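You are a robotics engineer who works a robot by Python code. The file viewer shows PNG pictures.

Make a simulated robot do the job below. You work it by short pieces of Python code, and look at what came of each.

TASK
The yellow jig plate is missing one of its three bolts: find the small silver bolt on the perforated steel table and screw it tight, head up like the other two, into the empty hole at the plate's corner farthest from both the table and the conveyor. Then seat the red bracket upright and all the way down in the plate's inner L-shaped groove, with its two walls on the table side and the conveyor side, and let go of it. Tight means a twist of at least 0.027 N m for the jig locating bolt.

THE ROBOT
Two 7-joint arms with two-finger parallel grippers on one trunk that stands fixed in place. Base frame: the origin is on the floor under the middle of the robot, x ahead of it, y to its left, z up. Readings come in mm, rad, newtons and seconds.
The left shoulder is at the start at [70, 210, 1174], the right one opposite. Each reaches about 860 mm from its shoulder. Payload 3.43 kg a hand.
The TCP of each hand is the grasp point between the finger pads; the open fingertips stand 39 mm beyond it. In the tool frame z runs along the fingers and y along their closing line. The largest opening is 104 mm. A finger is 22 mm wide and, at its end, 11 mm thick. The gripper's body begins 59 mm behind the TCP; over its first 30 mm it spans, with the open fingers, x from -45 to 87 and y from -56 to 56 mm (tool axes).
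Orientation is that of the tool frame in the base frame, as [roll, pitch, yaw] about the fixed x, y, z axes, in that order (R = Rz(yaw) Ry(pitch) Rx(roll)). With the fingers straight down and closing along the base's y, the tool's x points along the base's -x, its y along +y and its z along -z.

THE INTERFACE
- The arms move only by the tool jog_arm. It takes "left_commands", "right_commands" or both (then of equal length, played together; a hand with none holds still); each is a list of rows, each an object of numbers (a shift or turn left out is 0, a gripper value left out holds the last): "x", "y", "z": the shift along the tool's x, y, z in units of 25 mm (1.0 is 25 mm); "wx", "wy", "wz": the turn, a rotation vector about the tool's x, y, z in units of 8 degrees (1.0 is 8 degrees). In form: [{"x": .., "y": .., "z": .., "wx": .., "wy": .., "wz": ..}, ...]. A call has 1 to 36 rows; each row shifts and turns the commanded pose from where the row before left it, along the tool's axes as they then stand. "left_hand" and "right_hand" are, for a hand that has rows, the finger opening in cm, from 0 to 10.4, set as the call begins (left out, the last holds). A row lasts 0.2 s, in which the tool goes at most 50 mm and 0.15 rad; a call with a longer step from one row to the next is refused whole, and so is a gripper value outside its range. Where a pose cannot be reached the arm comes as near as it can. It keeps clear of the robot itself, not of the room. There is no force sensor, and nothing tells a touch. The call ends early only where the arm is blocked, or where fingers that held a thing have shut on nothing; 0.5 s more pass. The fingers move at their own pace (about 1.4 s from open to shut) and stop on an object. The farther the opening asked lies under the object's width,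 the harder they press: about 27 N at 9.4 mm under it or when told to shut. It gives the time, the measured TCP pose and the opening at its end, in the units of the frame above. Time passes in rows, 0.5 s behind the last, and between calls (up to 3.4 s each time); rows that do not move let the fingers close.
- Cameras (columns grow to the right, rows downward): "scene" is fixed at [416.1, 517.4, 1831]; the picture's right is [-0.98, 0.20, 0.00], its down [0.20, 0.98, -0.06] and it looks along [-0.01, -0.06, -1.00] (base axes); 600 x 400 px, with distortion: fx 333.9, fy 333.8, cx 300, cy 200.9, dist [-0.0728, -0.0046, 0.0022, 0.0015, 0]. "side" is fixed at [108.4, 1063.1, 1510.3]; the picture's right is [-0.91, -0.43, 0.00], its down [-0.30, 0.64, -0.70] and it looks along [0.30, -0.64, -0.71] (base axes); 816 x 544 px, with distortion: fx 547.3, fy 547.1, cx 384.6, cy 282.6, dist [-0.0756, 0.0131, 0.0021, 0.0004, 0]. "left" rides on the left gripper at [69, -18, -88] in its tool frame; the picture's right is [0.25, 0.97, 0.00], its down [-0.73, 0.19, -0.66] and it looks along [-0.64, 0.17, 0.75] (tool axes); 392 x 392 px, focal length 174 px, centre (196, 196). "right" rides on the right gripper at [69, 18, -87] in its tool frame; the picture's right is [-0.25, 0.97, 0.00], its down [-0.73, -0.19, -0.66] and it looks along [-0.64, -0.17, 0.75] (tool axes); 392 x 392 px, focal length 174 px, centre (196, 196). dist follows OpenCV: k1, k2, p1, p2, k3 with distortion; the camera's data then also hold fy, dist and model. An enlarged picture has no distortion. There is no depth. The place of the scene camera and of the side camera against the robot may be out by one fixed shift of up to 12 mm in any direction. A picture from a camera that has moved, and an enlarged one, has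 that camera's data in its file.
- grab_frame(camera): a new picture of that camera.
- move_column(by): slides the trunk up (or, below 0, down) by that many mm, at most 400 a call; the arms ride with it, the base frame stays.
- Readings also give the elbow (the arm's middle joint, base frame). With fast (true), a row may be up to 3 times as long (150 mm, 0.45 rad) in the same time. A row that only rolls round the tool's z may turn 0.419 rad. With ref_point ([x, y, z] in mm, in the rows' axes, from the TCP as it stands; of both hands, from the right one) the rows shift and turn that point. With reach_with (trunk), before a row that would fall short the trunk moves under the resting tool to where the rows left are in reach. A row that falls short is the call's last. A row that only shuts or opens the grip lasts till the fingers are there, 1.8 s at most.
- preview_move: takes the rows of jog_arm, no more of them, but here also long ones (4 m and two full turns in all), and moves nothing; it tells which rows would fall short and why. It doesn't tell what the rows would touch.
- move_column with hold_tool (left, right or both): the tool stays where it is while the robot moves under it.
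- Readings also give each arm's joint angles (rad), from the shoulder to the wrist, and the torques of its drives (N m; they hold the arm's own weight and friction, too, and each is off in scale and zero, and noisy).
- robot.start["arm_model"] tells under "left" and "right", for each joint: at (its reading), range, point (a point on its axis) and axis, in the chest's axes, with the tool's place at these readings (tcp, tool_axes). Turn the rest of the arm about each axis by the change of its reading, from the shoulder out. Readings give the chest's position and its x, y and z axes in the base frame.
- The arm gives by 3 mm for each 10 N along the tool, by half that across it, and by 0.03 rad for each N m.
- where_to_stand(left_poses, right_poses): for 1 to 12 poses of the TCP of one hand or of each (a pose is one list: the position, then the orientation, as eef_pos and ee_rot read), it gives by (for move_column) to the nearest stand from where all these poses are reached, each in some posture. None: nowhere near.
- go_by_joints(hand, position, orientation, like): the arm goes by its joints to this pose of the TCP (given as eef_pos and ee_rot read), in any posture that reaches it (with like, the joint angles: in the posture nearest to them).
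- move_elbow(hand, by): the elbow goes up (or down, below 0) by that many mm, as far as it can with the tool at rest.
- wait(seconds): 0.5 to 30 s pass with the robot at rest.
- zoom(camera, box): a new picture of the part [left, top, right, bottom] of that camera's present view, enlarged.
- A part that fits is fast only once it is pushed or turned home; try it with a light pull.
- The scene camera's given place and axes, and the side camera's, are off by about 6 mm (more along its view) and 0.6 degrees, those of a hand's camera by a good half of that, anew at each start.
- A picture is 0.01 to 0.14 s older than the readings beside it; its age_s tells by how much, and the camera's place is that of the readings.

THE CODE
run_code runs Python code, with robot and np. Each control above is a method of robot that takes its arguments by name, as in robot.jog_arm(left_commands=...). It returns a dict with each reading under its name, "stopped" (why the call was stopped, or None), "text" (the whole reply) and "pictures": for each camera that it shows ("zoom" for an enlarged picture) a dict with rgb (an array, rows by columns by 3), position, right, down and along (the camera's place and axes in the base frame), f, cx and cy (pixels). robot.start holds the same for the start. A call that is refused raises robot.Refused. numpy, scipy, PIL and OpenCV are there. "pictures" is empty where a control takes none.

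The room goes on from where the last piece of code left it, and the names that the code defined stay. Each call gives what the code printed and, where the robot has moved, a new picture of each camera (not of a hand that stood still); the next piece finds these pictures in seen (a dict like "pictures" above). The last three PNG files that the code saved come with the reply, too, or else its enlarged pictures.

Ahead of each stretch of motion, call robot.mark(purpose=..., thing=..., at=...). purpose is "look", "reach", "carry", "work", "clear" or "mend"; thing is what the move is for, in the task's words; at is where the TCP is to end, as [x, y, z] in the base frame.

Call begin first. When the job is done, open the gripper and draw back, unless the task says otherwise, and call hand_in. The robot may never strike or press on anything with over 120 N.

Request:
begin()

```text
The code runs in /workdir/runs/start0.
time: 0.0
left_eef_pos: [327.0, 455.9, 1076.6]
left_ee_rot: [-3.139, -0.001, -3.14]
left_opening: 104.1
left_joint angles: [0.035, 2.304, -0.098, 2.124, -1.093, 0.579, 2.218]
left_joint torques: [7.03, 13.5, 4.76, -4.06, 0.07, 0.09, 0.09]
left_elbow: [93.0, 476.1, 1410.8]
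right_eef_pos: [377.1, 14.9, 1038.9]
right_ee_rot: [3.141, 0.0, -3.141]
right_opening: 104.1
right_joint angles: [2.286, 0.073, -1.904, 2.072, -0.977, 0.496, -2.686]
right_joint torques: [14.59, 2.77, 3.84, -2.85, -0.09, -0.14, -0.02]
right_elbow: [346.7, -208.1, 1401.4]
trunk travel left (down, up): [-669.0, 271.0]
chest position: [3.4, 3.6, 1173.5]
chest axes: [[1.0, 0.0, -0.0028], [0.0, 1.0, -0.0019], [0.0028, 0.0019, 1.0]]
at 0 s; pictures: scene, right, left, side
```

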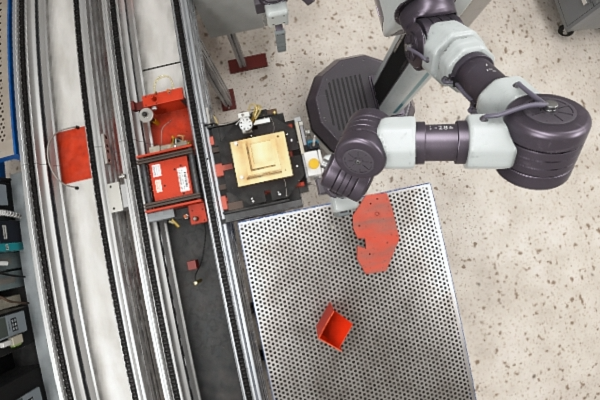

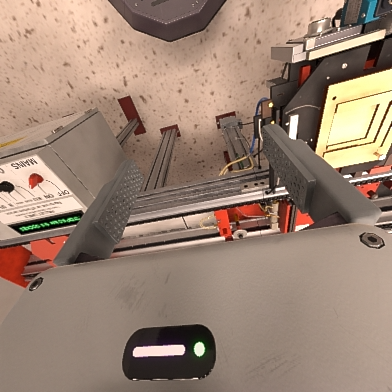

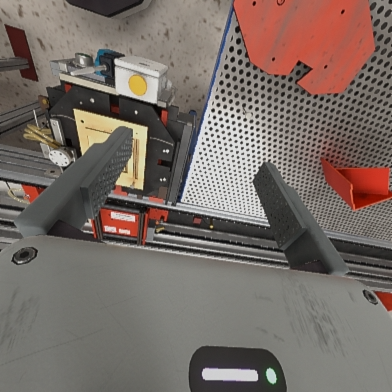

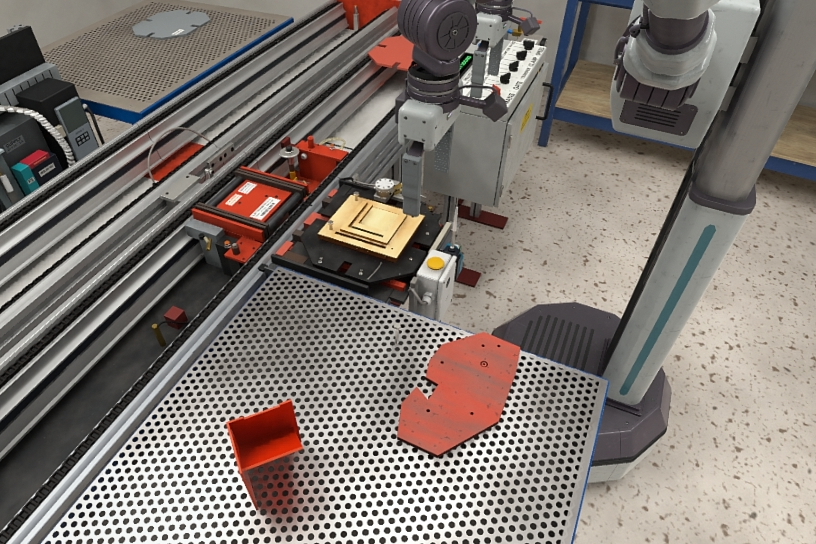

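```python
print(robot.start.keys())
print(robot.start['text'])
print(robot.start['arm_model'])
for k,p in robot.start['pictures'].items():
    print(k,{a:b for a,b in p.items() if a!='rgb'})
r=robot.zoom(camera='side',box=[310,180,440,270])
r2=robot.zoom(camera='side',box=[350,300,450,370])
r3=robot.zoom(camera='scene',box=[210,115,310,200])
print({a:b for a,b in r['pictures']['zoom'].items() if a!='rgb'}, r['pictures']['zoom']['rgb'].shape, r['text'])
```

```text
dict_keys(['stopped', 'text', 'time', 'left_eef_pos', 'left_ee_rot', 'left_opening', 'left_joint angles', 'left_joint torques', 'left_elbow', 'right_eef_pos', 'right_ee_rot', 'right_opening', 'right_joint angles', 'right_joint torques', 'right_elbow', 'trunk travel left (down, up)', 'chest position', 'chest axes', 'pictures', 'arm_model'])
time: 0.0
left_eef_pos: [327.0, 455.9, 1076.6]
left_ee_rot: [-3.139, -0.001, -3.14]
left_opening: 104.1
left_joint angles: [0.035, 2.304, -0.098, 2.124, -1.093, 0.579, 2.218]
left_joint torques: [7.03, 13.5, 4.76, -4.06, 0.07, 0.09, 0.09]
left_elbow: [93.0, 476.1, 1410.8]
right_eef_pos: [377.1, 14.9, 1038.9]
right_ee_rot: [3.141, 0.0, -3.141]
right_opening: 104.1
right_joint angles: [2.286, 0.073, -1.904, 2.072, -0.977, 0.496, -2.686]
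right_joint torques: [14.59, 2.77, 3.84, -2.85, -0.09, -0.14, -0.02]
right_elbow: [346.7, -208.1, 1401.4]
trunk travel left (down, up): [-669.0, 271.0]
chest position: [3.4, 3.6, 1173.5]
chest axes: [[1.0, 0.0, -0.0028], [0.0, 1.0, -0.0019], [0.0028, 0.0019, 1.0]]
{'left': {'at': [0.03421, 2.30349, -0.09687, 2.12389, -1.09327, 0.57945, 2.21919], 'range': [[-1.15192, 2.96706], [-0.40143, 2.56563], [-2.56563, 2.56563], [0.03491, 2.51327], [-1.46608, 1.46608], [-2.00713, 2.00713], [-3.00197, 3.00197]], 'point': [[66.7, 136.6, 0.7], [66.7, 207.2, 0.8], [64.1, 286.3, 72.2], [88.2, 472.7, 237.7], [295.6, 418.2, 169.2], [321.0, 451.5, 106.0], [321.2, 451.6, 51.0]], 'axis': [[0.0, -1.0, -0.0019], [0.9993, -0.0001, 0.037], [0.0247, -0.7421, -0.6699], [-0.0694, 0.6672, -0.7417], [-0.5029, -0.6655, -0.5516], [-0.7971, 0.6039, -0.0018], [-0.0044, -0.0028, 1.0]], 'slides': [False, False, False, False, False, False, False], 'tcp': [321.8, 452.0, -93.5], 'tool_axes': [[-1.0, 0.0, -0.0044], [0.0, 1.0, 0.0028], [0.0044, 0.0028, -1.0]]}, 'right': {'at': [2.28708, 0.07365, -1.90468, 2.07101, -0.97791, 0.49532, -2.68571], 'range': [[-1.15192, 2.96706], [-0.40143, 2.56563], [-2.56563, 2.56563], [0.03491, 2.51327], [-1.46608, 1.46608], [-2.00713, 2.00713], [-3.00197, 3.00197]], 'point': [[66.7, -141.1, 0.2], [66.7, -211.8, 0.0], [146.7, -219.8, 70.0], [341.4, -209.8, 227.2], [337.4, -5.6, 132.5], [370.1, 10.5, 66.1], [370.4, 10.7, 11.1]], 'axis': [[0.0, -1.0, -0.0019], [0.6586, 0.0015, -0.7525], [0.7504, -0.0749, 0.6567], [-0.6041, 0.3255, 0.7274], [0.7871, 0.3864, 0.4808], [-0.4408, 0.8976, 0.0004], [0.0054, 0.003, -1.0]], 'slides': [False, False, False, False, False, False, False], 'tcp': [371.1, 11.1, -133.4], 'tool_axes': [[-1.0, -0.0006, -0.0054], [-0.0006, 1.0, 0.003], [0.0054, 0.003, -1.0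]]}}
scene {'position': array([ 416.1,  517.4, 1831. ]), 'right': array([-0.9793,  0.2024,  0.    ]), 'down': array([ 0.202 ,  0.9776, -0.0583]), 'along': array([-0.0118, -0.0571, -0.9983]), 'f': 333.9, 'cx': 300.0, 'cy': 200.9, 'fy': 333.8, 'dist': array([-0.0728, -0.0046,  0.0022,  0.0015,  0.    ]), 'model': 'radial', 'age_s': 0.088}
right {'position': array([ 307.5,   33.3, 1124.8]), 'right': array([ 0.2517,  0.9678, -0.001 ]), 'down': array([ 0.7301, -0.1893,  0.6565]), 'along': array([ 0.6353, -0.166 , -0.7542]), 'f': 173.6, 'cx': 196.0, 'cy': 196.0, 'age_s': 0.042}
left {'position': array([ 258.3,  438.7, 1166.1]), 'right': array([-2.531e-01,  9.674e-01,  1.000e-04]), 'down': array([0.7301, 0.191 , 0.6562]), 'along': array([ 0.6348,  0.166 , -0.7547]), 'f': 173.6, 'cx': 196.0, 'cy': 196.0, 'age_s': 0.054}
side {'position': array([ 108.4, 1063.1, 1510.3]), 'right': array([-0.9051, -0.4251,  0.    ]), 'down': array([-0.3024,  0.6439, -0.7028]), 'along': array([ 0.2988, -0.6361, -0.7114]), 'f': 547.3, 'cx': 384.6, 'cy': 282.6, 'fy': 547.1, 'dist': array([-0.0756,  0.0131,  0.0021,  0.0004,  0.    ]), 'model': 'radial', 'age_s': 0.095}
{'position': array([ 108.4, 1063.1, 1510.3]), 'right': array([-0.9051, -0.4251,  0.    ]), 'down': array([-0.3024,  0.6439, -0.7028]), 'along': array([ 0.2988, -0.6361, -0.7114]), 'f': 3275.4, 'cx': 466.1, 'cy': 617.3, 'age_s': 0.095} (542, 816, 3) 5.98 times; it has an f, cx and cy of its own
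at 0 s; pictures: 002_zoom.png, 003_zoom.png, 004_zoom.png
```

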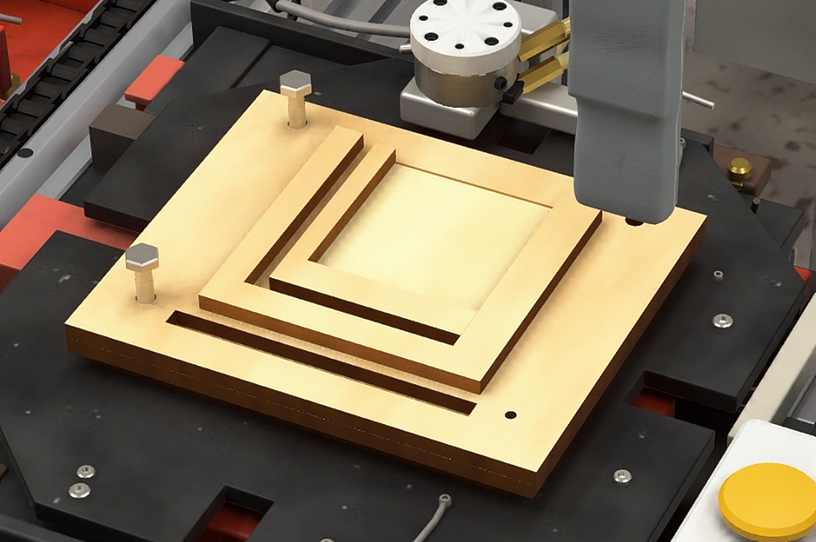

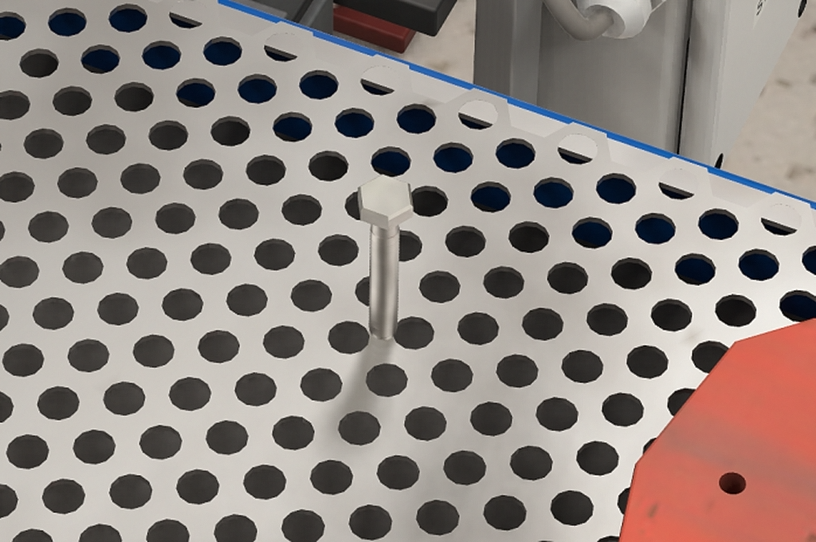

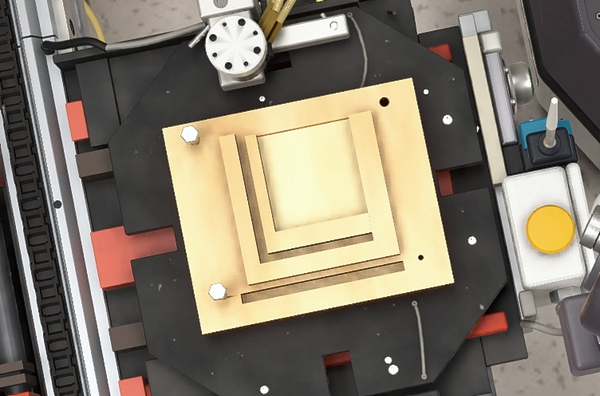

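```python
import cv2
from PIL import Image
from scipy.spatial.transform import Rotation as Rot
Z={}
Z['side_plate']=r['pictures']['zoom'];Z['side_bolt']=r2['pictures']['zoom'];Z['scene_plate']=r3['pictures']['zoom']
def zoom(name,cam,box):
    p=robot.zoom(camera=cam,box=box)['pictures']['zoom'];Z[name]=p
    print(name,p['rgb'].shape,p['f'],p['cx'],p['cy'],p['position'])
    return p
def ray(p,u,v):
    f=p['f'];fy=p.get('fy',f)
    if 'dist' in p:
        K=np.array([[f,0,p['cx']],[0,fy,p['cy']],[0,0,1]])
        x,y=cv2.undistortPoints(np.array([[[u,v]]],float),K,np.array(p['dist']))[0,0]
    else: x=(u-p['cx'])/f;y=(v-p['cy'])/fy
    d=x*np.array(p['right'])+y*np.array(p['down'])+np.array(p['along'])
    return np.array(p['position'],float),d/np.linalg.norm(d)
def onz(p,u,v,z):
    o,d=ray(p,u,v);return o+d*(z-o[2])/d[2]
def tri(*obs):
    A=np.zeros((3,3));b=np.zeros(3);rs=[]
    for p,u,v in obs:
        o,d=ray(p,u,v);M=np.eye(3)-np.outer(d,d);A+=M;b+=M@o;rs.append((o,M))
    X=np.linalg.solve(A,b)
    return X,[float(np.linalg.norm(M@(X-o))) for o,M in rs]
def proj(p,X):
    d=np.array(X,float)-p['position'];z=d@p['along'];x=d@p['right']/z;y=d@p['down']/z
    if 'dist' in p:
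        k1,k2,p1,p2,k3=p['dist'];r2=x*x+y*y;k=1+k1*r2+k2*r2*r2
        x,y=x*k+2*p1*x*y+p2*(r2+2*x*x),y*k+p1*(r2+2*y*y)+2*p2*x*y
    return np.array([p['cx']+p['f']*x,p['cy']+p.get('fy',p['f'])*y])
np.set_printoptions(precision=3,suppress=True)
zoom('side_br','side',[200,390,340,520]);zoom('scene_br','scene',[285,290,385,365]);zoom('scene_bolt','scene',[280,190,380,260])
```

```text
side_br (542, 816, 3) 2205.0 877.9 -434.1 [ 108.4 1063.1 1510.3]
scene_br (396, 600, 3) 1696.3 119.1 -454.5 [ 416.1  517.4 1831. ]
scene_bolt (396, 600, 3) 1878.9 130.3 61.7 [ 416.1  517.4 1831. ]
at 0 s; pictures: 005_zoom.png, 006_zoom.png, 007_zoom.png
```

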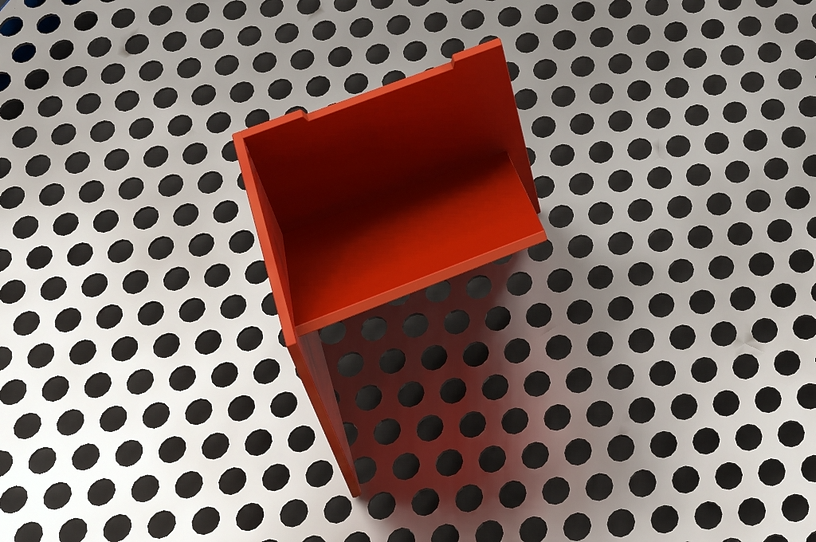

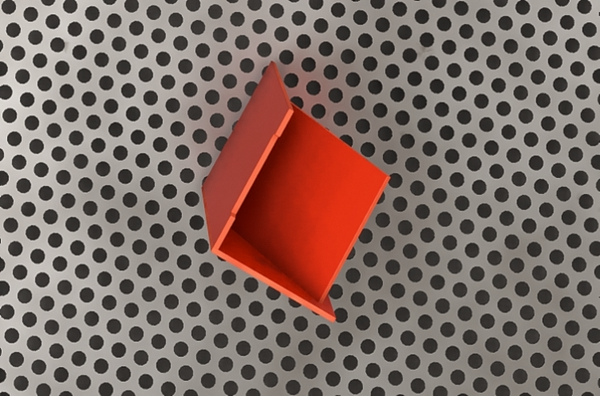

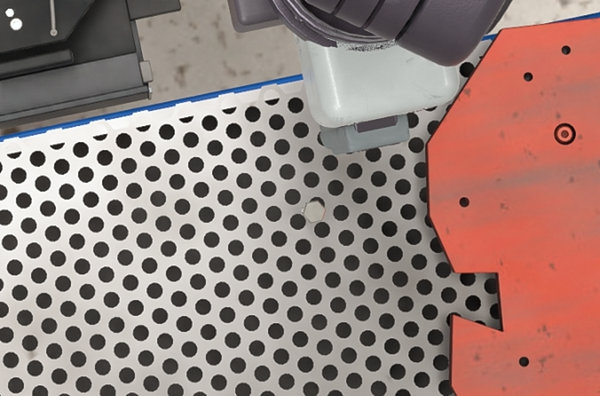

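```python
zoom('l_bolt0','left',[215,80,280,145]);zoom('l_br0','left',[310,140,392,222]);zoom('l_plate0','left',[60,95,165,200])
```

```text
l_bolt0 (392, 392, 3) 1046.8 -114.6 699.6 [ 258.3  438.7 1166.1]
l_br0 (392, 392, 3) 829.8 -545.0 267.7 [ 258.3  438.7 1166.1]
l_plate0 (392, 392, 3) 648.0 507.7 377.1 [ 258.3  438.7 1166.1]
at 0 s; pictures: 008_zoom.png, 009_zoom.png, 010_zoom.png
```

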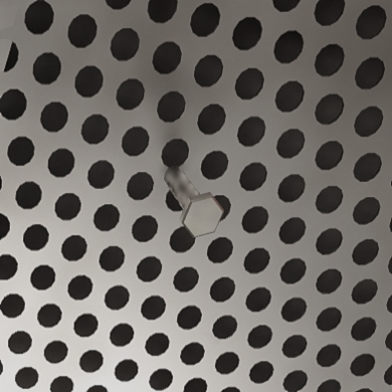

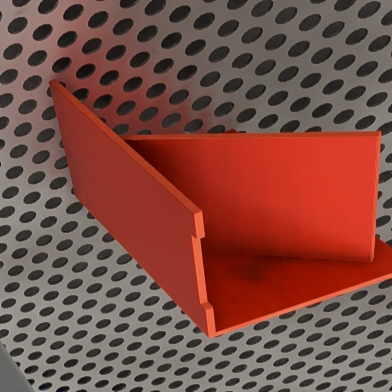

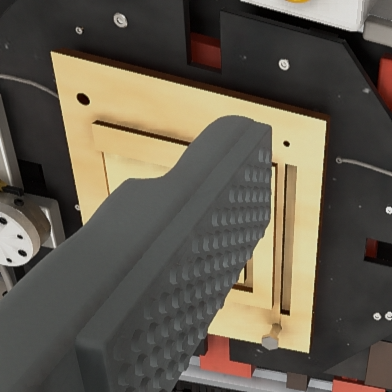

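```python
zoom('r_plate0','right',[300,65,392,175])
def T(n,*obs):
    X,e=tri(*[(Z[a],u,v) for a,u,v in obs]);print(n,X,np.round(e,1));return X
T('bolt head',('side_bolt',385,197),('scene_bolt',314,211),('l_bolt0',204,216))
T('bolt head ss',('side_bolt',385,197),('scene_bolt',314,211))
T('bolt head sl',('side_bolt',385,197),('l_bolt0',204,216))
T('bolt foot',('side_bolt',383,334),('l_bolt0',176,179))
print('plate')
T('c near table',('side_plate',535,473),('scene_plate',454,283),('l_plate0',327,120))
T('c near table',('side_plate',535,473),('scene_plate',454,283))
T('c near right',('side_plate',707,216),('scene_plate',412,78),('l_plate0',51,52))
T('c near right',('side_plate',707,216),('scene_plate',412,78))
T('c far table',('side_plate',65,324),('scene_plate',202,334),('l_plate0',309,351))
T('c far table',('side_plate',65,324),('scene_plate',202,334))
T('c far right',('side_plate',264,90),('scene_plate',162,128))
T('hole',('side_plate',634,221),('scene_plate',384,102),('l_plate0',83,99))
T('small hole',('side_plate',511,415),('scene_plate',420.5,257.5),('l_plate0',286,144))
T('b1',('side_plate',142,253),('scene_plate',218,291),('l_plate0',270,343))
T('b2',('side_plate',295,78),('scene_plate',189,133))
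print('bracket')
T('top corner',('side_br',234,134),('scene_br',212,253),('l_br0',211,337))
T('top A end',('side_br',499,39),('scene_br',289,110),('l_br0',195,212))
T('top B end',('side_br',287,345),('scene_br',333,322))
T('shelf corner',('side_br',546,238),('scene_br',389,177),('l_br0',381,132))
T('bot A end',('scene_br',273,62),('l_br0',50,81))
```

```text
r_plate0 (392, 392, 3) 618.6 -306.5 466.8 [ 307.5   33.3 1124.8]
bolt head [325.989 552.932 850.625] [1.9 4.  3.5]
bolt head ss [326.266 556.126 856.754] [1.1 1.1]
bolt head sl [325.913 550.308 849.792] [1.7 1.7]
bolt foot [325.95  551.593 807.145] [0.8 0.8]
plate
c near table [406.785 376.551 813.69 ] [2.3 3.1 3.9]
c near table [408.138 378.075 817.348] [1.5 1.5]
c near right [406.773 237.201 814.676] [2.8 2.4 4. ]
c near right [407.946 237.065 817.481] [1.4 1.4]
c far table [578.302 374.421 808.123] [4.5 4.1 5.3]
c far table [578.262 376.864 815.767] [2.4 2.4]
c far right [578.291 235.705 815.8  ] [1.9 1.9]
hole [428.385 248.628 813.216] [2.9 2.5 4.1]
small hole [425.224 355.417 813.846] [2.2 3.1 3.5]
b1 [559.783 352.148 828.351] [4.2 3.3 5. ]
b2 [558.588 248.003 835.157] [1.7 1.7]
bracket
top corner [432.392 835.633 910.737] [4.8 6.9 5.1]
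top A end [377.181 771.94  910.113] [4.4 6.3 5. ]
top B end [376.253 884.128 923.453] [2.4 2.4]
shelf corner [332.116 819.916 901.117] [4.1 6.2 4.7]
bot A end [377.714 782.105 788.114] [2.1 2.1]
at 0 s; pictures: 011_zoom.png
```

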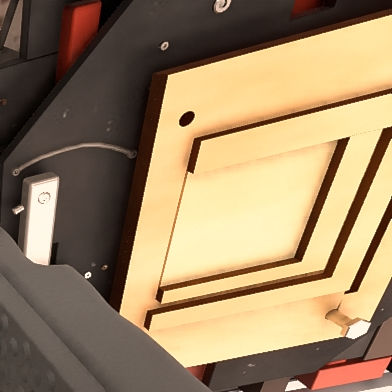

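```python
import time
def mosaic(cam,box=(0,0,392,280)):
    l,t,r_,b=box;nx=int(np.ceil((r_-l)/56));ny=int(np.ceil((b-t)/56))
    img=np.zeros((ny*392,nx*392,3),np.uint8);P=None
    for j in range(ny):
        for i in range(nx):
            p=robot.zoom(camera=cam,box=[l+56*i,t+56*j,l+56*i+56,t+56*j+56])['pictures']['zoom']
            img[j*392:(j+1)*392,i*392:(i+1)*392]=p['rgb']
            if P is None:P=dict(p)
    P['rgb']=img;return P
t0=time.time()
M={}
M['L0']=mosaic('left')
print(time.time()-t0,{a:b for a,b in M['L0'].items() if a!='rgb'})
def save(name,img,scale=1):
    if scale!=1: img=cv2.resize(img,None,fx=scale,fy=scale,interpolation=cv2.INTER_AREA if scale<1 else cv2.INTER_CUBIC)
    Image.fromarray(img).save(name)
save('L0.png',M['L0']['rgb'],0.5)
```

```text
29.835196018218994 {'position': array([ 258.3,  438.7, 1166.1]), 'right': array([-0.253,  0.967,  0.   ]), 'down': array([0.73 , 0.191, 0.656]), 'along': array([ 0.635,  0.166, -0.755]), 'f': 1215.1, 'cx': 1372.0, 'cy': 1372.0, 'age_s': 0.054}
at 0 s; pictures: L0.png
```

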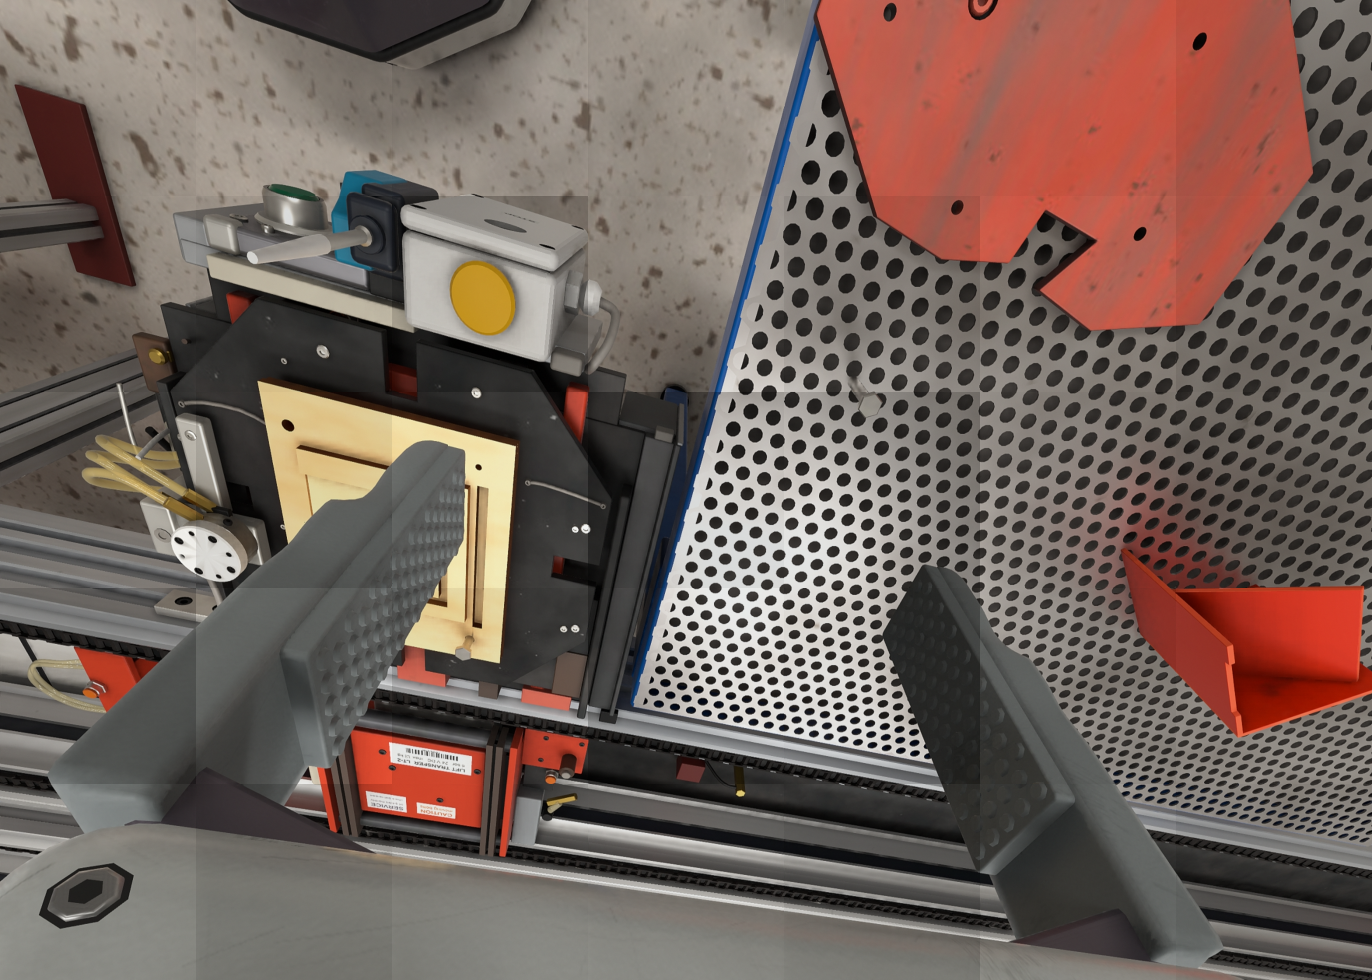

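```python
def pose(rd,h='left'):
    return np.array(rd[h+'_eef_pos'],float),Rot.from_euler('xyz',rd[h+'_ee_rot']).as_matrix()
p0,R0=pose(robot.start)
P=M['L0']
print(R0.T@(P['position']-p0), R0.T@P['right'],R0.T@P['down'],R0.T@P['along'])
im=P['rgb'].copy()
for sy in(-1,1):
    pts=[(11,52*sy,-20),(11,52*sy,39),(-11,52*sy,39),(-11,52*sy,-20)]
    uv=np.array([proj(P,p0+R0@np.array(q)) for q in pts]);print(uv)
    cv2.polylines(im,[np.round(uv).astype(np.int32)],True,(0,255,0),1)
save('a.png',im[820:1620,450:1050],1.4);save('b.png',im[1050:1850,1700:2300],1.4)
zoom('side_f0','side',[360,120,480,230]);save('c.png',Z['side_f0']['rgb'])
for sy in(-1,1):
    for x in(-11,11): print(proj(Z['side_f0'],p0+R0@np.array([x,52*sy,39])),proj(Z['side_f0'],p0+R0@np.array([x,63*sy,39])))
```

```text
[ 68.817 -17.322 -89.387] [ 0.252  0.968 -0.002] [-0.73   0.188 -0.657] [-0.636  0.167  0.754]
[[ 667.595 1226.817]
 [ 911.487  908.363]
 [ 909.49  1091.78 ]
 [ 699.764 1448.289]]
[[2004.537 1488.133]
 [1809.524 1127.703]
 [1728.779 1271.815]
 [1868.666 1644.163]]
side_f0 (542, 816, 3) 2652.8 234.5 797.1 [ 108.4 1063.1 1510.3]
[467.569 276.213] [480.485 257.901]
[534.096 293.491] [546.552 274.887]
[333.697 466.008] [318.162 488.033]
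[404.897 486.462] [389.893 508.874]
at 0 s; pictures: a.png, b.png, c.png
```

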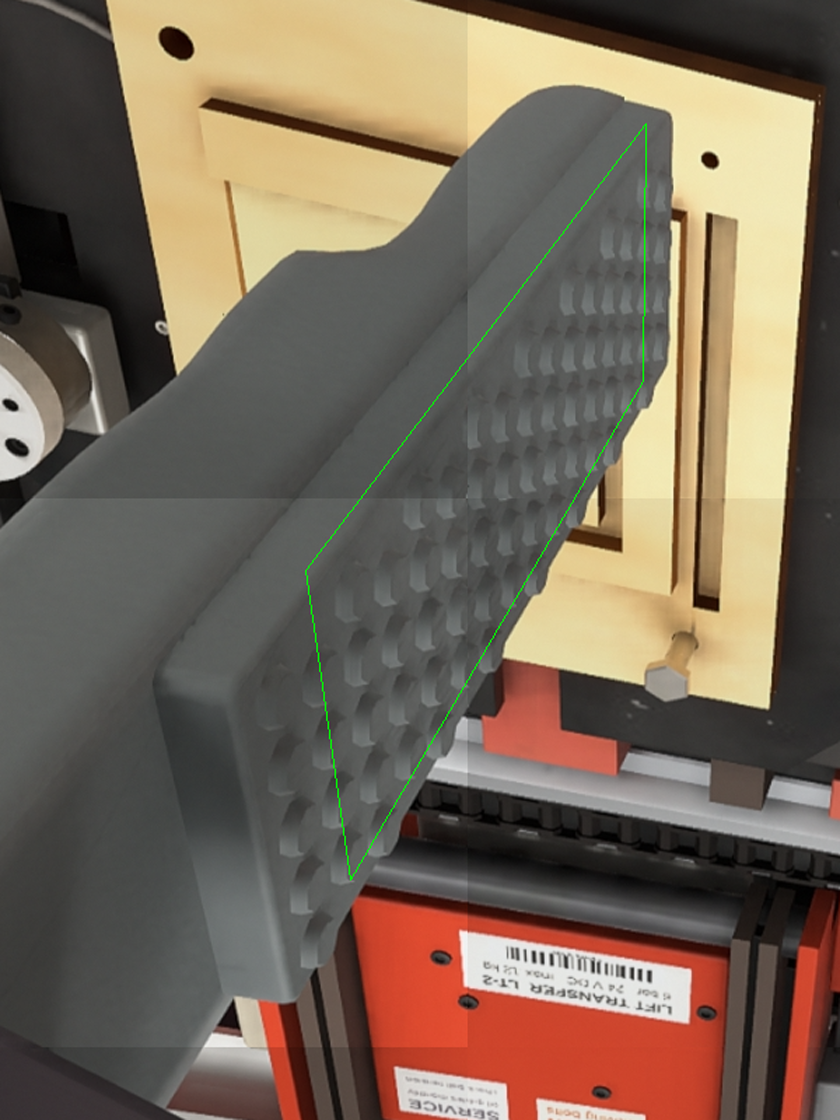

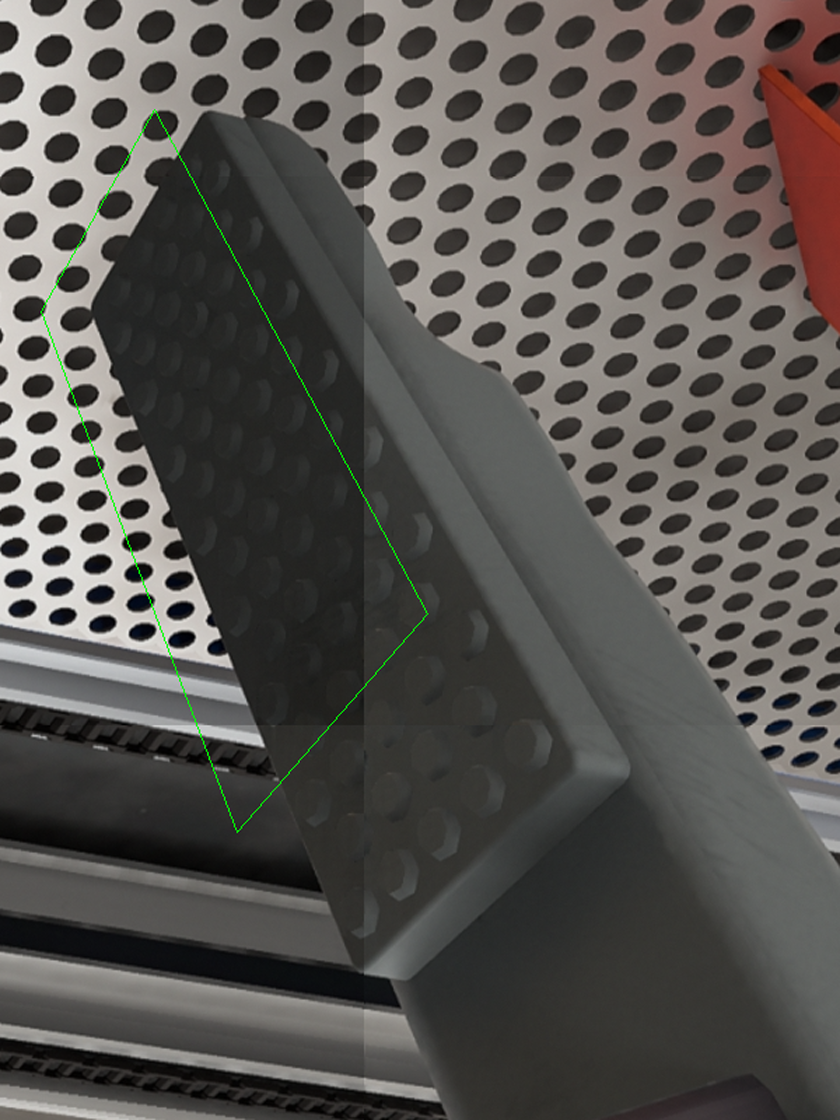

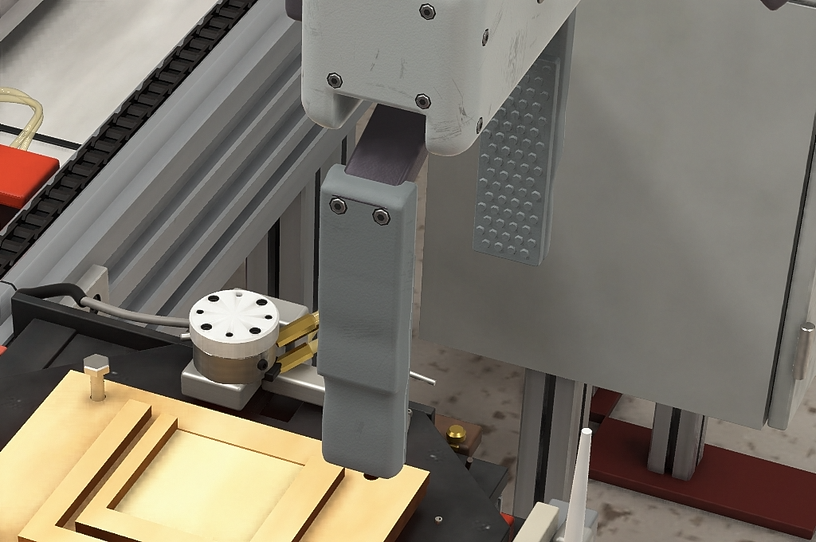

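```python
from scipy.optimize import least_squares
Rc0=np.array([R0.T@P['right'],R0.T@P['down'],R0.T@P['along']]).T
u_,s_,vt=np.linalg.svd(Rc0);Rc0=u_@vt
tc0=np.array([69,-18,-88.])
fa=np.array([(672,115),(668,362),(235,705),(297,1000)])/1.4+[450,820]
fb=np.array([(208,112),(92,308),(577,765),(358,968)])/1.4+[1700,1050]
def pj(Rc,tc,X,f=1215.1,c=1372):
    d=(np.atleast_2d(X)-tc)@Rc;return c+f*d[:,:2]/d[:,2:]
def res(x):
    Rc=Rot.from_rotvec(x[:3]).as_matrix()@Rc0;tc=tc0+x[3:6];zt,w,yy,z1=x[6:10]
    r=[]
    for sy,f in((-1,fa),(1,fb)):
        X=np.array([(w,yy*sy,z1),(-w,yy*sy,z1),(w,yy*sy,zt),(-w,yy*sy,zt)])
        r.append(((pj(Rc,tc,X)-f)/2.5).ravel())
    return np.concatenate(r+[x[:3]/0.005,x[3:6]/3,[(w-10.7)/.5,(yy-52.5)/.5,(z1-38.7)/.5]])
s=least_squares(res,[0]*6+[-30,11,52,39]);print(s.x,s.fun)
hx=np.array([onz(Z['side_bolt'],u,v,850) for u,v in[(360,186),(384,175),(409,184),(412,206),(389,217),(361,208)]])
c=hx.mean(0);print(c,[ (round(np.degrees(np.arctan2(*(h-c)[1::-1]))),round(np.linalg.norm(h-c),1)) for h in hx])
def crop(P,u0,v0,w,h,s,name):
    save(name,np.ascontiguousarray(P['rgb'][v0:v0+h,u0:u0+w]),s)
crop(P,1680,740,100,100,8,'a.png');crop(Z['side_bolt'],335,165,100,190,5,'b.png');crop(Z['scene_bolt'],290,186,50,50,12,'c.png')
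print(tri((P,506,516),(Z['side_f0'],587,431),(Z['scene_plate'],554,99)))
```

```text
[  0.004  -0.006  -0.     -1.649  -1.641   0.261 -29.99   10.365  52.625
  38.693] [-0.171  0.465 -0.375  0.282  0.66  -1.232 -0.408  0.953 -0.549  0.186
  0.245 -0.907 -0.378  0.105  0.606  0.366  0.822 -1.298 -0.067 -0.55
 -0.547  0.087 -0.669  0.25  -0.015]
[327.542 550.011 850.   ] [(-2, np.float64(5.9)), (-62, np.float64(5.6)), (-121, np.float64(5.7)), (178, np.float64(5.9)), (121, np.float64(5.6)), (57, np.float64(6.0))]
(array([325.632, 292.767, 902.202]), [3.3382763841500918, 1.9210649091677605, 1.897740717738389])
at 0 s; pictures: a.png, b.png, c.png
```

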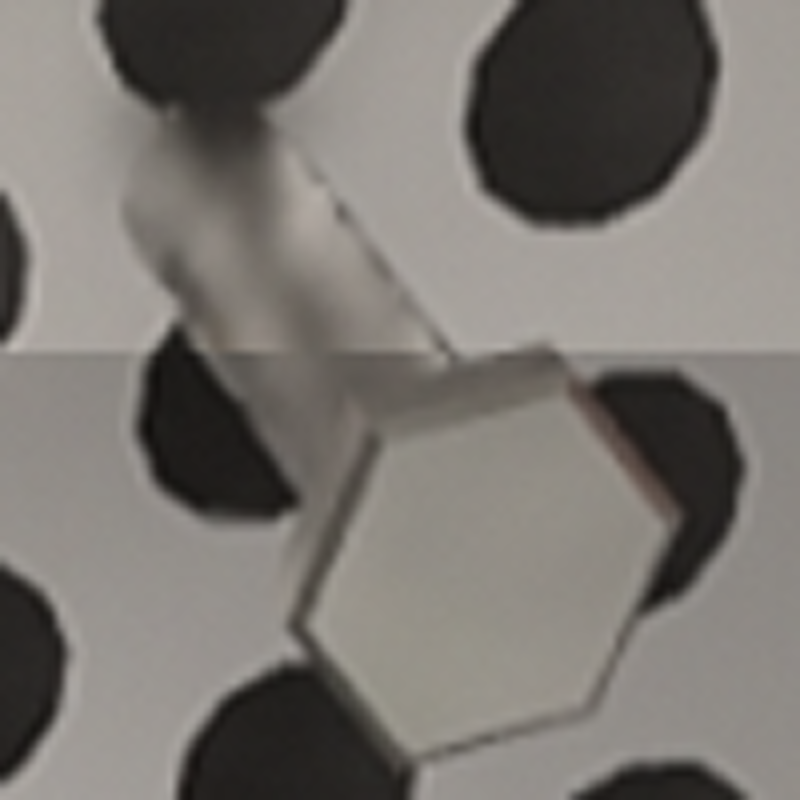

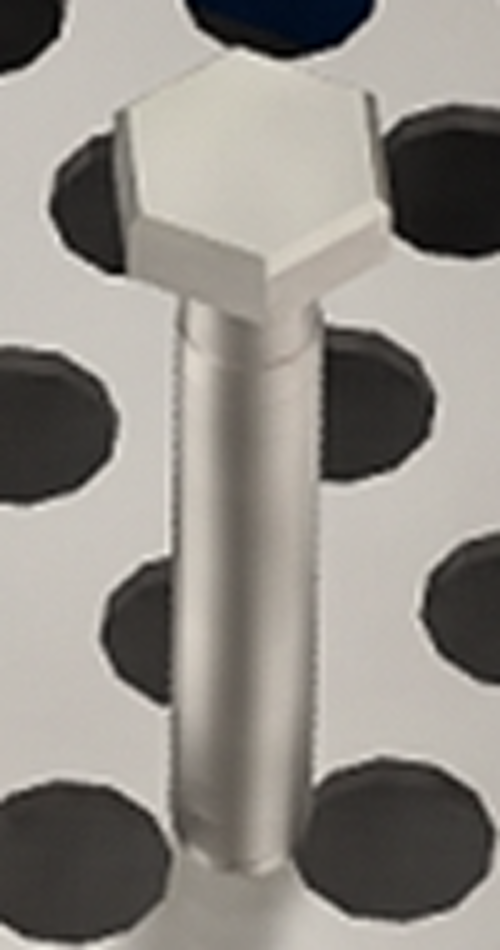

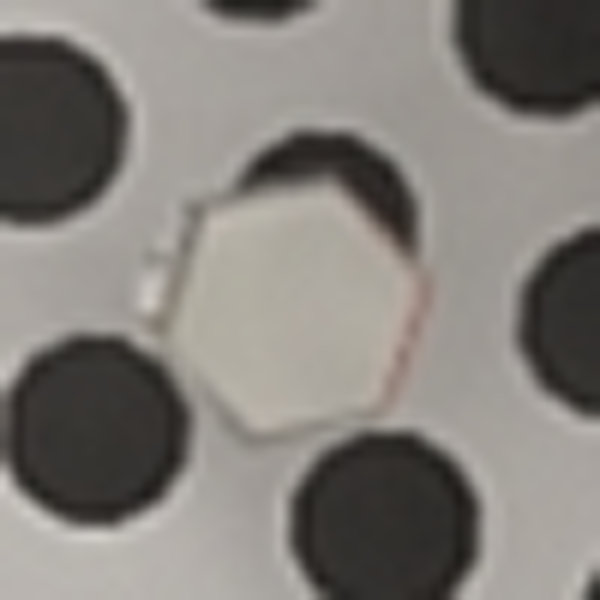

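```python
def Rdown(yaw_deg=0):
    return Rot.from_euler('z',yaw_deg,degrees=True).as_matrix()@np.diag([-1.,1,-1])
def rows_from(poses,p,R):
    rows=[]
    for q,Q in poses:
        d=R.T@(q-p)/25;w=np.degrees(Rot.from_matrix(R.T@Q).as_rotvec())/8
        rows.append(dict(zip(['x','y','z','wx','wy','wz'],[float(a) for a in list(d)+list(w)])))
        p,R=q,Q
    return rows
def prof(n,ramp=2):
    v=np.array([min(1,(i+1)/(ramp+1),(n-i)/(ramp+1)) for i in range(n)]);return np.cumsum(v)/v.sum()
def bez(pts,t):
    pts=[np.array(a,float) for a in pts]
    while len(pts)>1: pts=[a*(1-t)+b*t for a,b in zip(pts[:-1],pts[1:])]
    return pts[0]
def path(pts,Ra,Rb,n,ramp=2):
    ts=np.linspace(0,1,400);c=np.array([bez(pts,t) for t in ts]);L=np.r_[0,np.cumsum(np.linalg.norm(np.diff(c,axis=0),axis=1))]
    w=Rot.from_matrix(Ra.T@Rb).as_rotvec();out=[]
    for s in prof(n,ramp):
        t=np.interp(s*L[-1],L,ts) if L[-1]>1e-6 else s
        out.append((bez(pts,t),Ra@Rot.from_rotvec(w*s).as_matrix()))
    return out
ps=path([p0,[326,551,1000],[326,551,925]],R0,Rdown(),7)+[(np.array([326,551,882.]),Rdown()),(np.array([326,551,930.]),Rdown())]+path([[326,551,930],[428,248,900]],Rdown(),Rdown(),9)
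print(robot.preview_move(left_commands=rows_from(ps,p0,R0))['text'])
def eul(R): return [float(a) for a in Rot.from_matrix(R).as_euler('xyz')]
for lean in (0,10,20,30):
    Rg=Rdown(49.5)@Rot.from_euler('y',-lean,degrees=True).as_matrix()
    pg=np.array([400,800,895])-Rg[:,2]*25
    print(lean,Rg[:,2],robot.where_to_stand(left_poses=[[float(a) for a in pg]+eul(Rg)])['text'])
    print(robot.preview_move(left_commands=rows_from([(pg,Rg)],p0,R0))['text'])
```

```text
every row is in reach
0 [ 0.  0. -1.] by: None
left hand would fall short: row 1 (row 1: joint 1 at its end (1 is at the shoulder); short by 41.0 mm and 0.087 rad; no clear posture reaches the last pose from here; it does with the tool turned by [0.524, 0.035, 0.0] rad about the base axes; with reach_with the robot looks for a place from which the rows are in reach)
10 [ 0.113  0.132 -0.985] by: None
every row is in reach
20 [ 0.222  0.26  -0.94 ] by: 0.0
every row is in reach
30 [ 0.325  0.38  -0.866] by: -100.0
every row is in reach
at 0 s; pictures: scene, side
```

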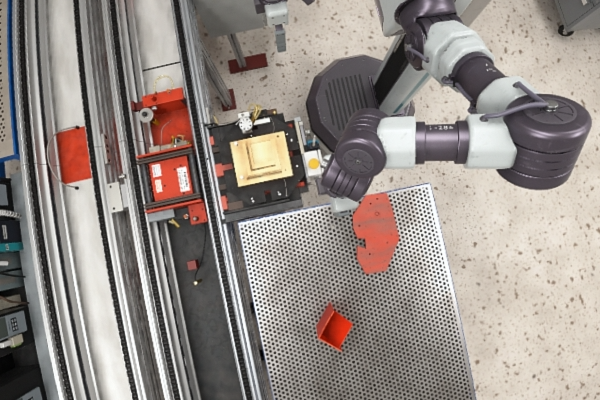

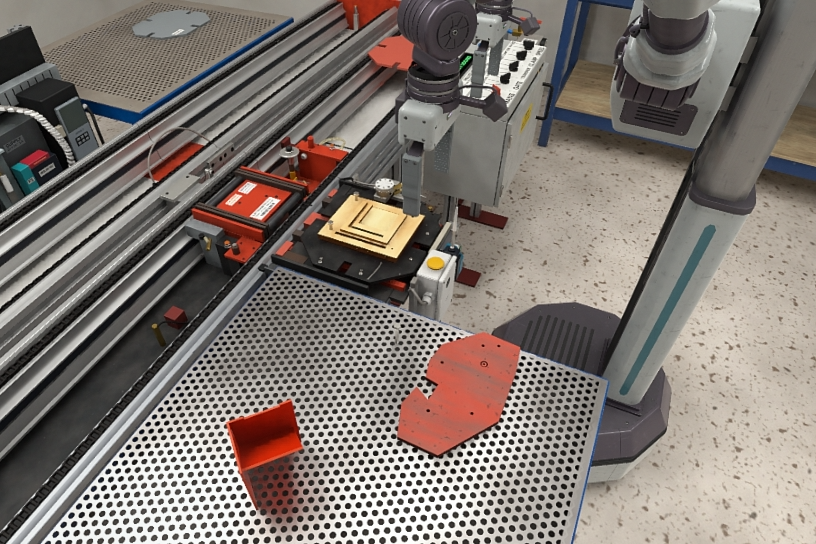

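```python
LOG=[]
cmd=[p0.copy(),R0.copy()]
def go(poses,hand=None,**kw):
    global rd
    rows=rows_from(poses,cmd[0],cmd[1])
    a=dict(left_commands=rows,**kw)
    if hand is not None:a['left_hand']=hand
    rd=robot.jog_arm(**a)
    cmd[0],cmd[1]=poses[-1][0].copy(),poses[-1][1].copy()
    LOG.append((cmd[0].copy(),cmd[1].copy(),rd))
    p,R=pose(rd)
    print('t',rd['time'],'stop',rd['stopped'],'pos',p,'err',p-cmd[0],'roterr(deg,base)',np.degrees(Rot.from_matrix(R@cmd[1].T).as_rotvec()),'open',rd['left_opening'])
    print('  q',rd['left_joint angles'],'tau',rd['left_joint torques'],'chest',rd['chest position'])
    return rd
robot.mark(purpose='reach',thing='small silver bolt',at=[326,550,882])
go(path([p0,[326,550,1010],[326,550,920]],R0,Rdown(),8),hand=3.0)
print(rd['text']);print({k:v['position'] for k,v in rd['pictures'].items()})
```

```text
t 2.9 stop None pos [325.8 548.7 920.3] err [-0.2 -1.3  0.3] roterr(deg,base) [0.263 0.172 0.091] open 30.2
  q [-0.166, 1.998, -0.309, 1.885, -0.988, 0.255, 1.93] tau [9.02, 18.11, 6.14, -1.74, 0.01, -0.04, 0.11] chest [3.4, 4.0, 1173.5]
time: 2.9
left_eef_pos: [325.8, 548.7, 920.3]
left_ee_rot: [3.137, -0.003, -3.14]
left_opening: 30.2
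left_joint angles: [-0.166, 1.998, -0.309, 1.885, -0.988, 0.255, 1.93]
left_joint torques: [9.02, 18.11, 6.14, -1.74, 0.01, -0.04, 0.11]
left_elbow: [120.3, 534.4, 1306.7]
right_eef_pos: [377.1, 15.2, 1039.3]
right_ee_rot: [-3.14, -0.002, -3.141]
right_opening: 104.1
right_joint angles: [2.288, 0.073, -1.904, 2.07, -0.979, 0.497, -2.686]
right_joint torques: [14.77, 2.81, 3.87, -2.83, -0.06, -0.17, 0.05]
right_elbow: [346.7, -208.1, 1401.4]
left joints allow a turn about the tool's z of: [5.236, -1.047]
trunk travel left (down, up): [-669.0, 271.0]
chest position: [3.4, 4.0, 1173.5]
chest axes: [[1.0, 0.0, -0.0028], [0.0, 1.0, -0.0023], [0.0028, 0.0023, 1.0]]
{}
at 3 s; pictures: scene, left, side
```

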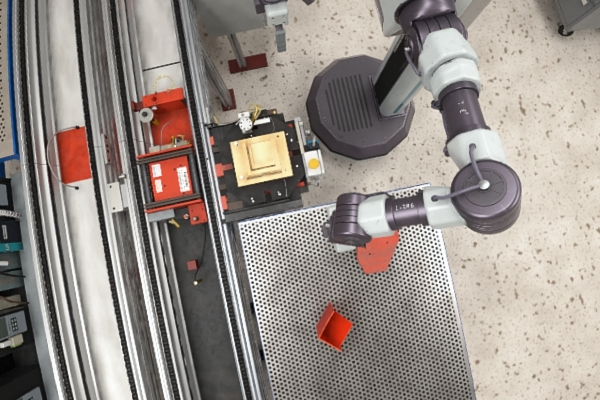

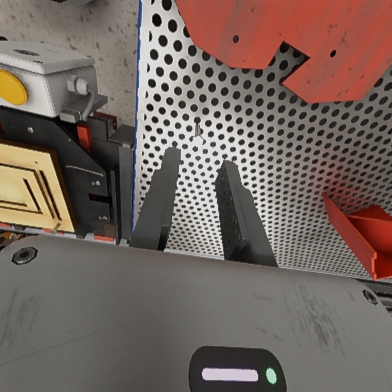

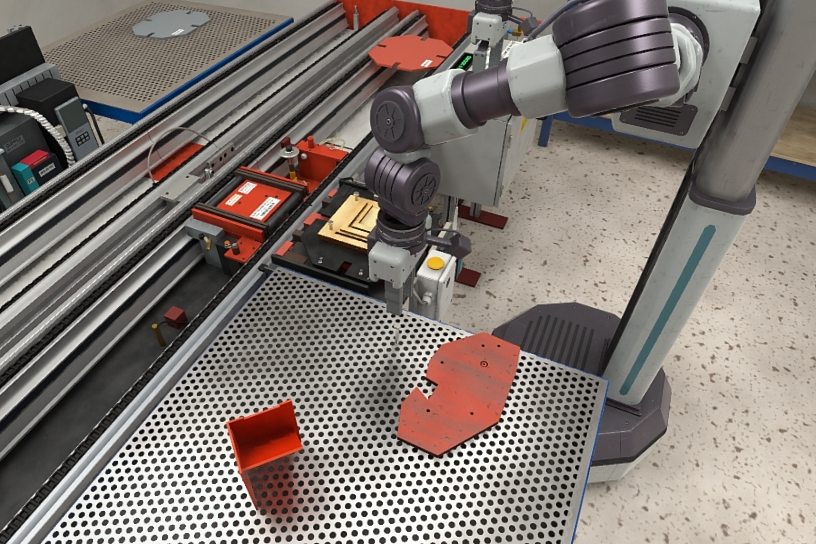

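```python
M['L1']=mosaic('left');RD={'L0':robot.start,'L1':rd}
P=M['L1'];p1,R1=pose(rd)
print(R1.T@(P['position']-p1), R1.T@P['right'],R1.T@P['down'],R1.T@P['along'])
zoom('side_f1','side',[340,265,460,355]);zoom('scene_f1','scene',[290,195,390,261])
crop(P,1050,780,800,700,1.5,'a.png');save('b.png',Z['side_f1']['rgb'],1.5);save('c.png',Z['scene_f1']['rgb'],1.5)
```

```text
[ 68.488 -16.793 -86.673] [0.252 0.968 0.003] [-0.73   0.192 -0.657] [-0.636  0.164  0.754]
side_f1 (542, 816, 3) 3288.6 315.1 105.7 [ 108.4 1063.1 1510.3]
scene_f1 (396, 600, 3) 1991.5 60.0 35.5 [ 416.1  517.4 1831. ]
at 3 s; pictures: a.png, b.png, c.png
```

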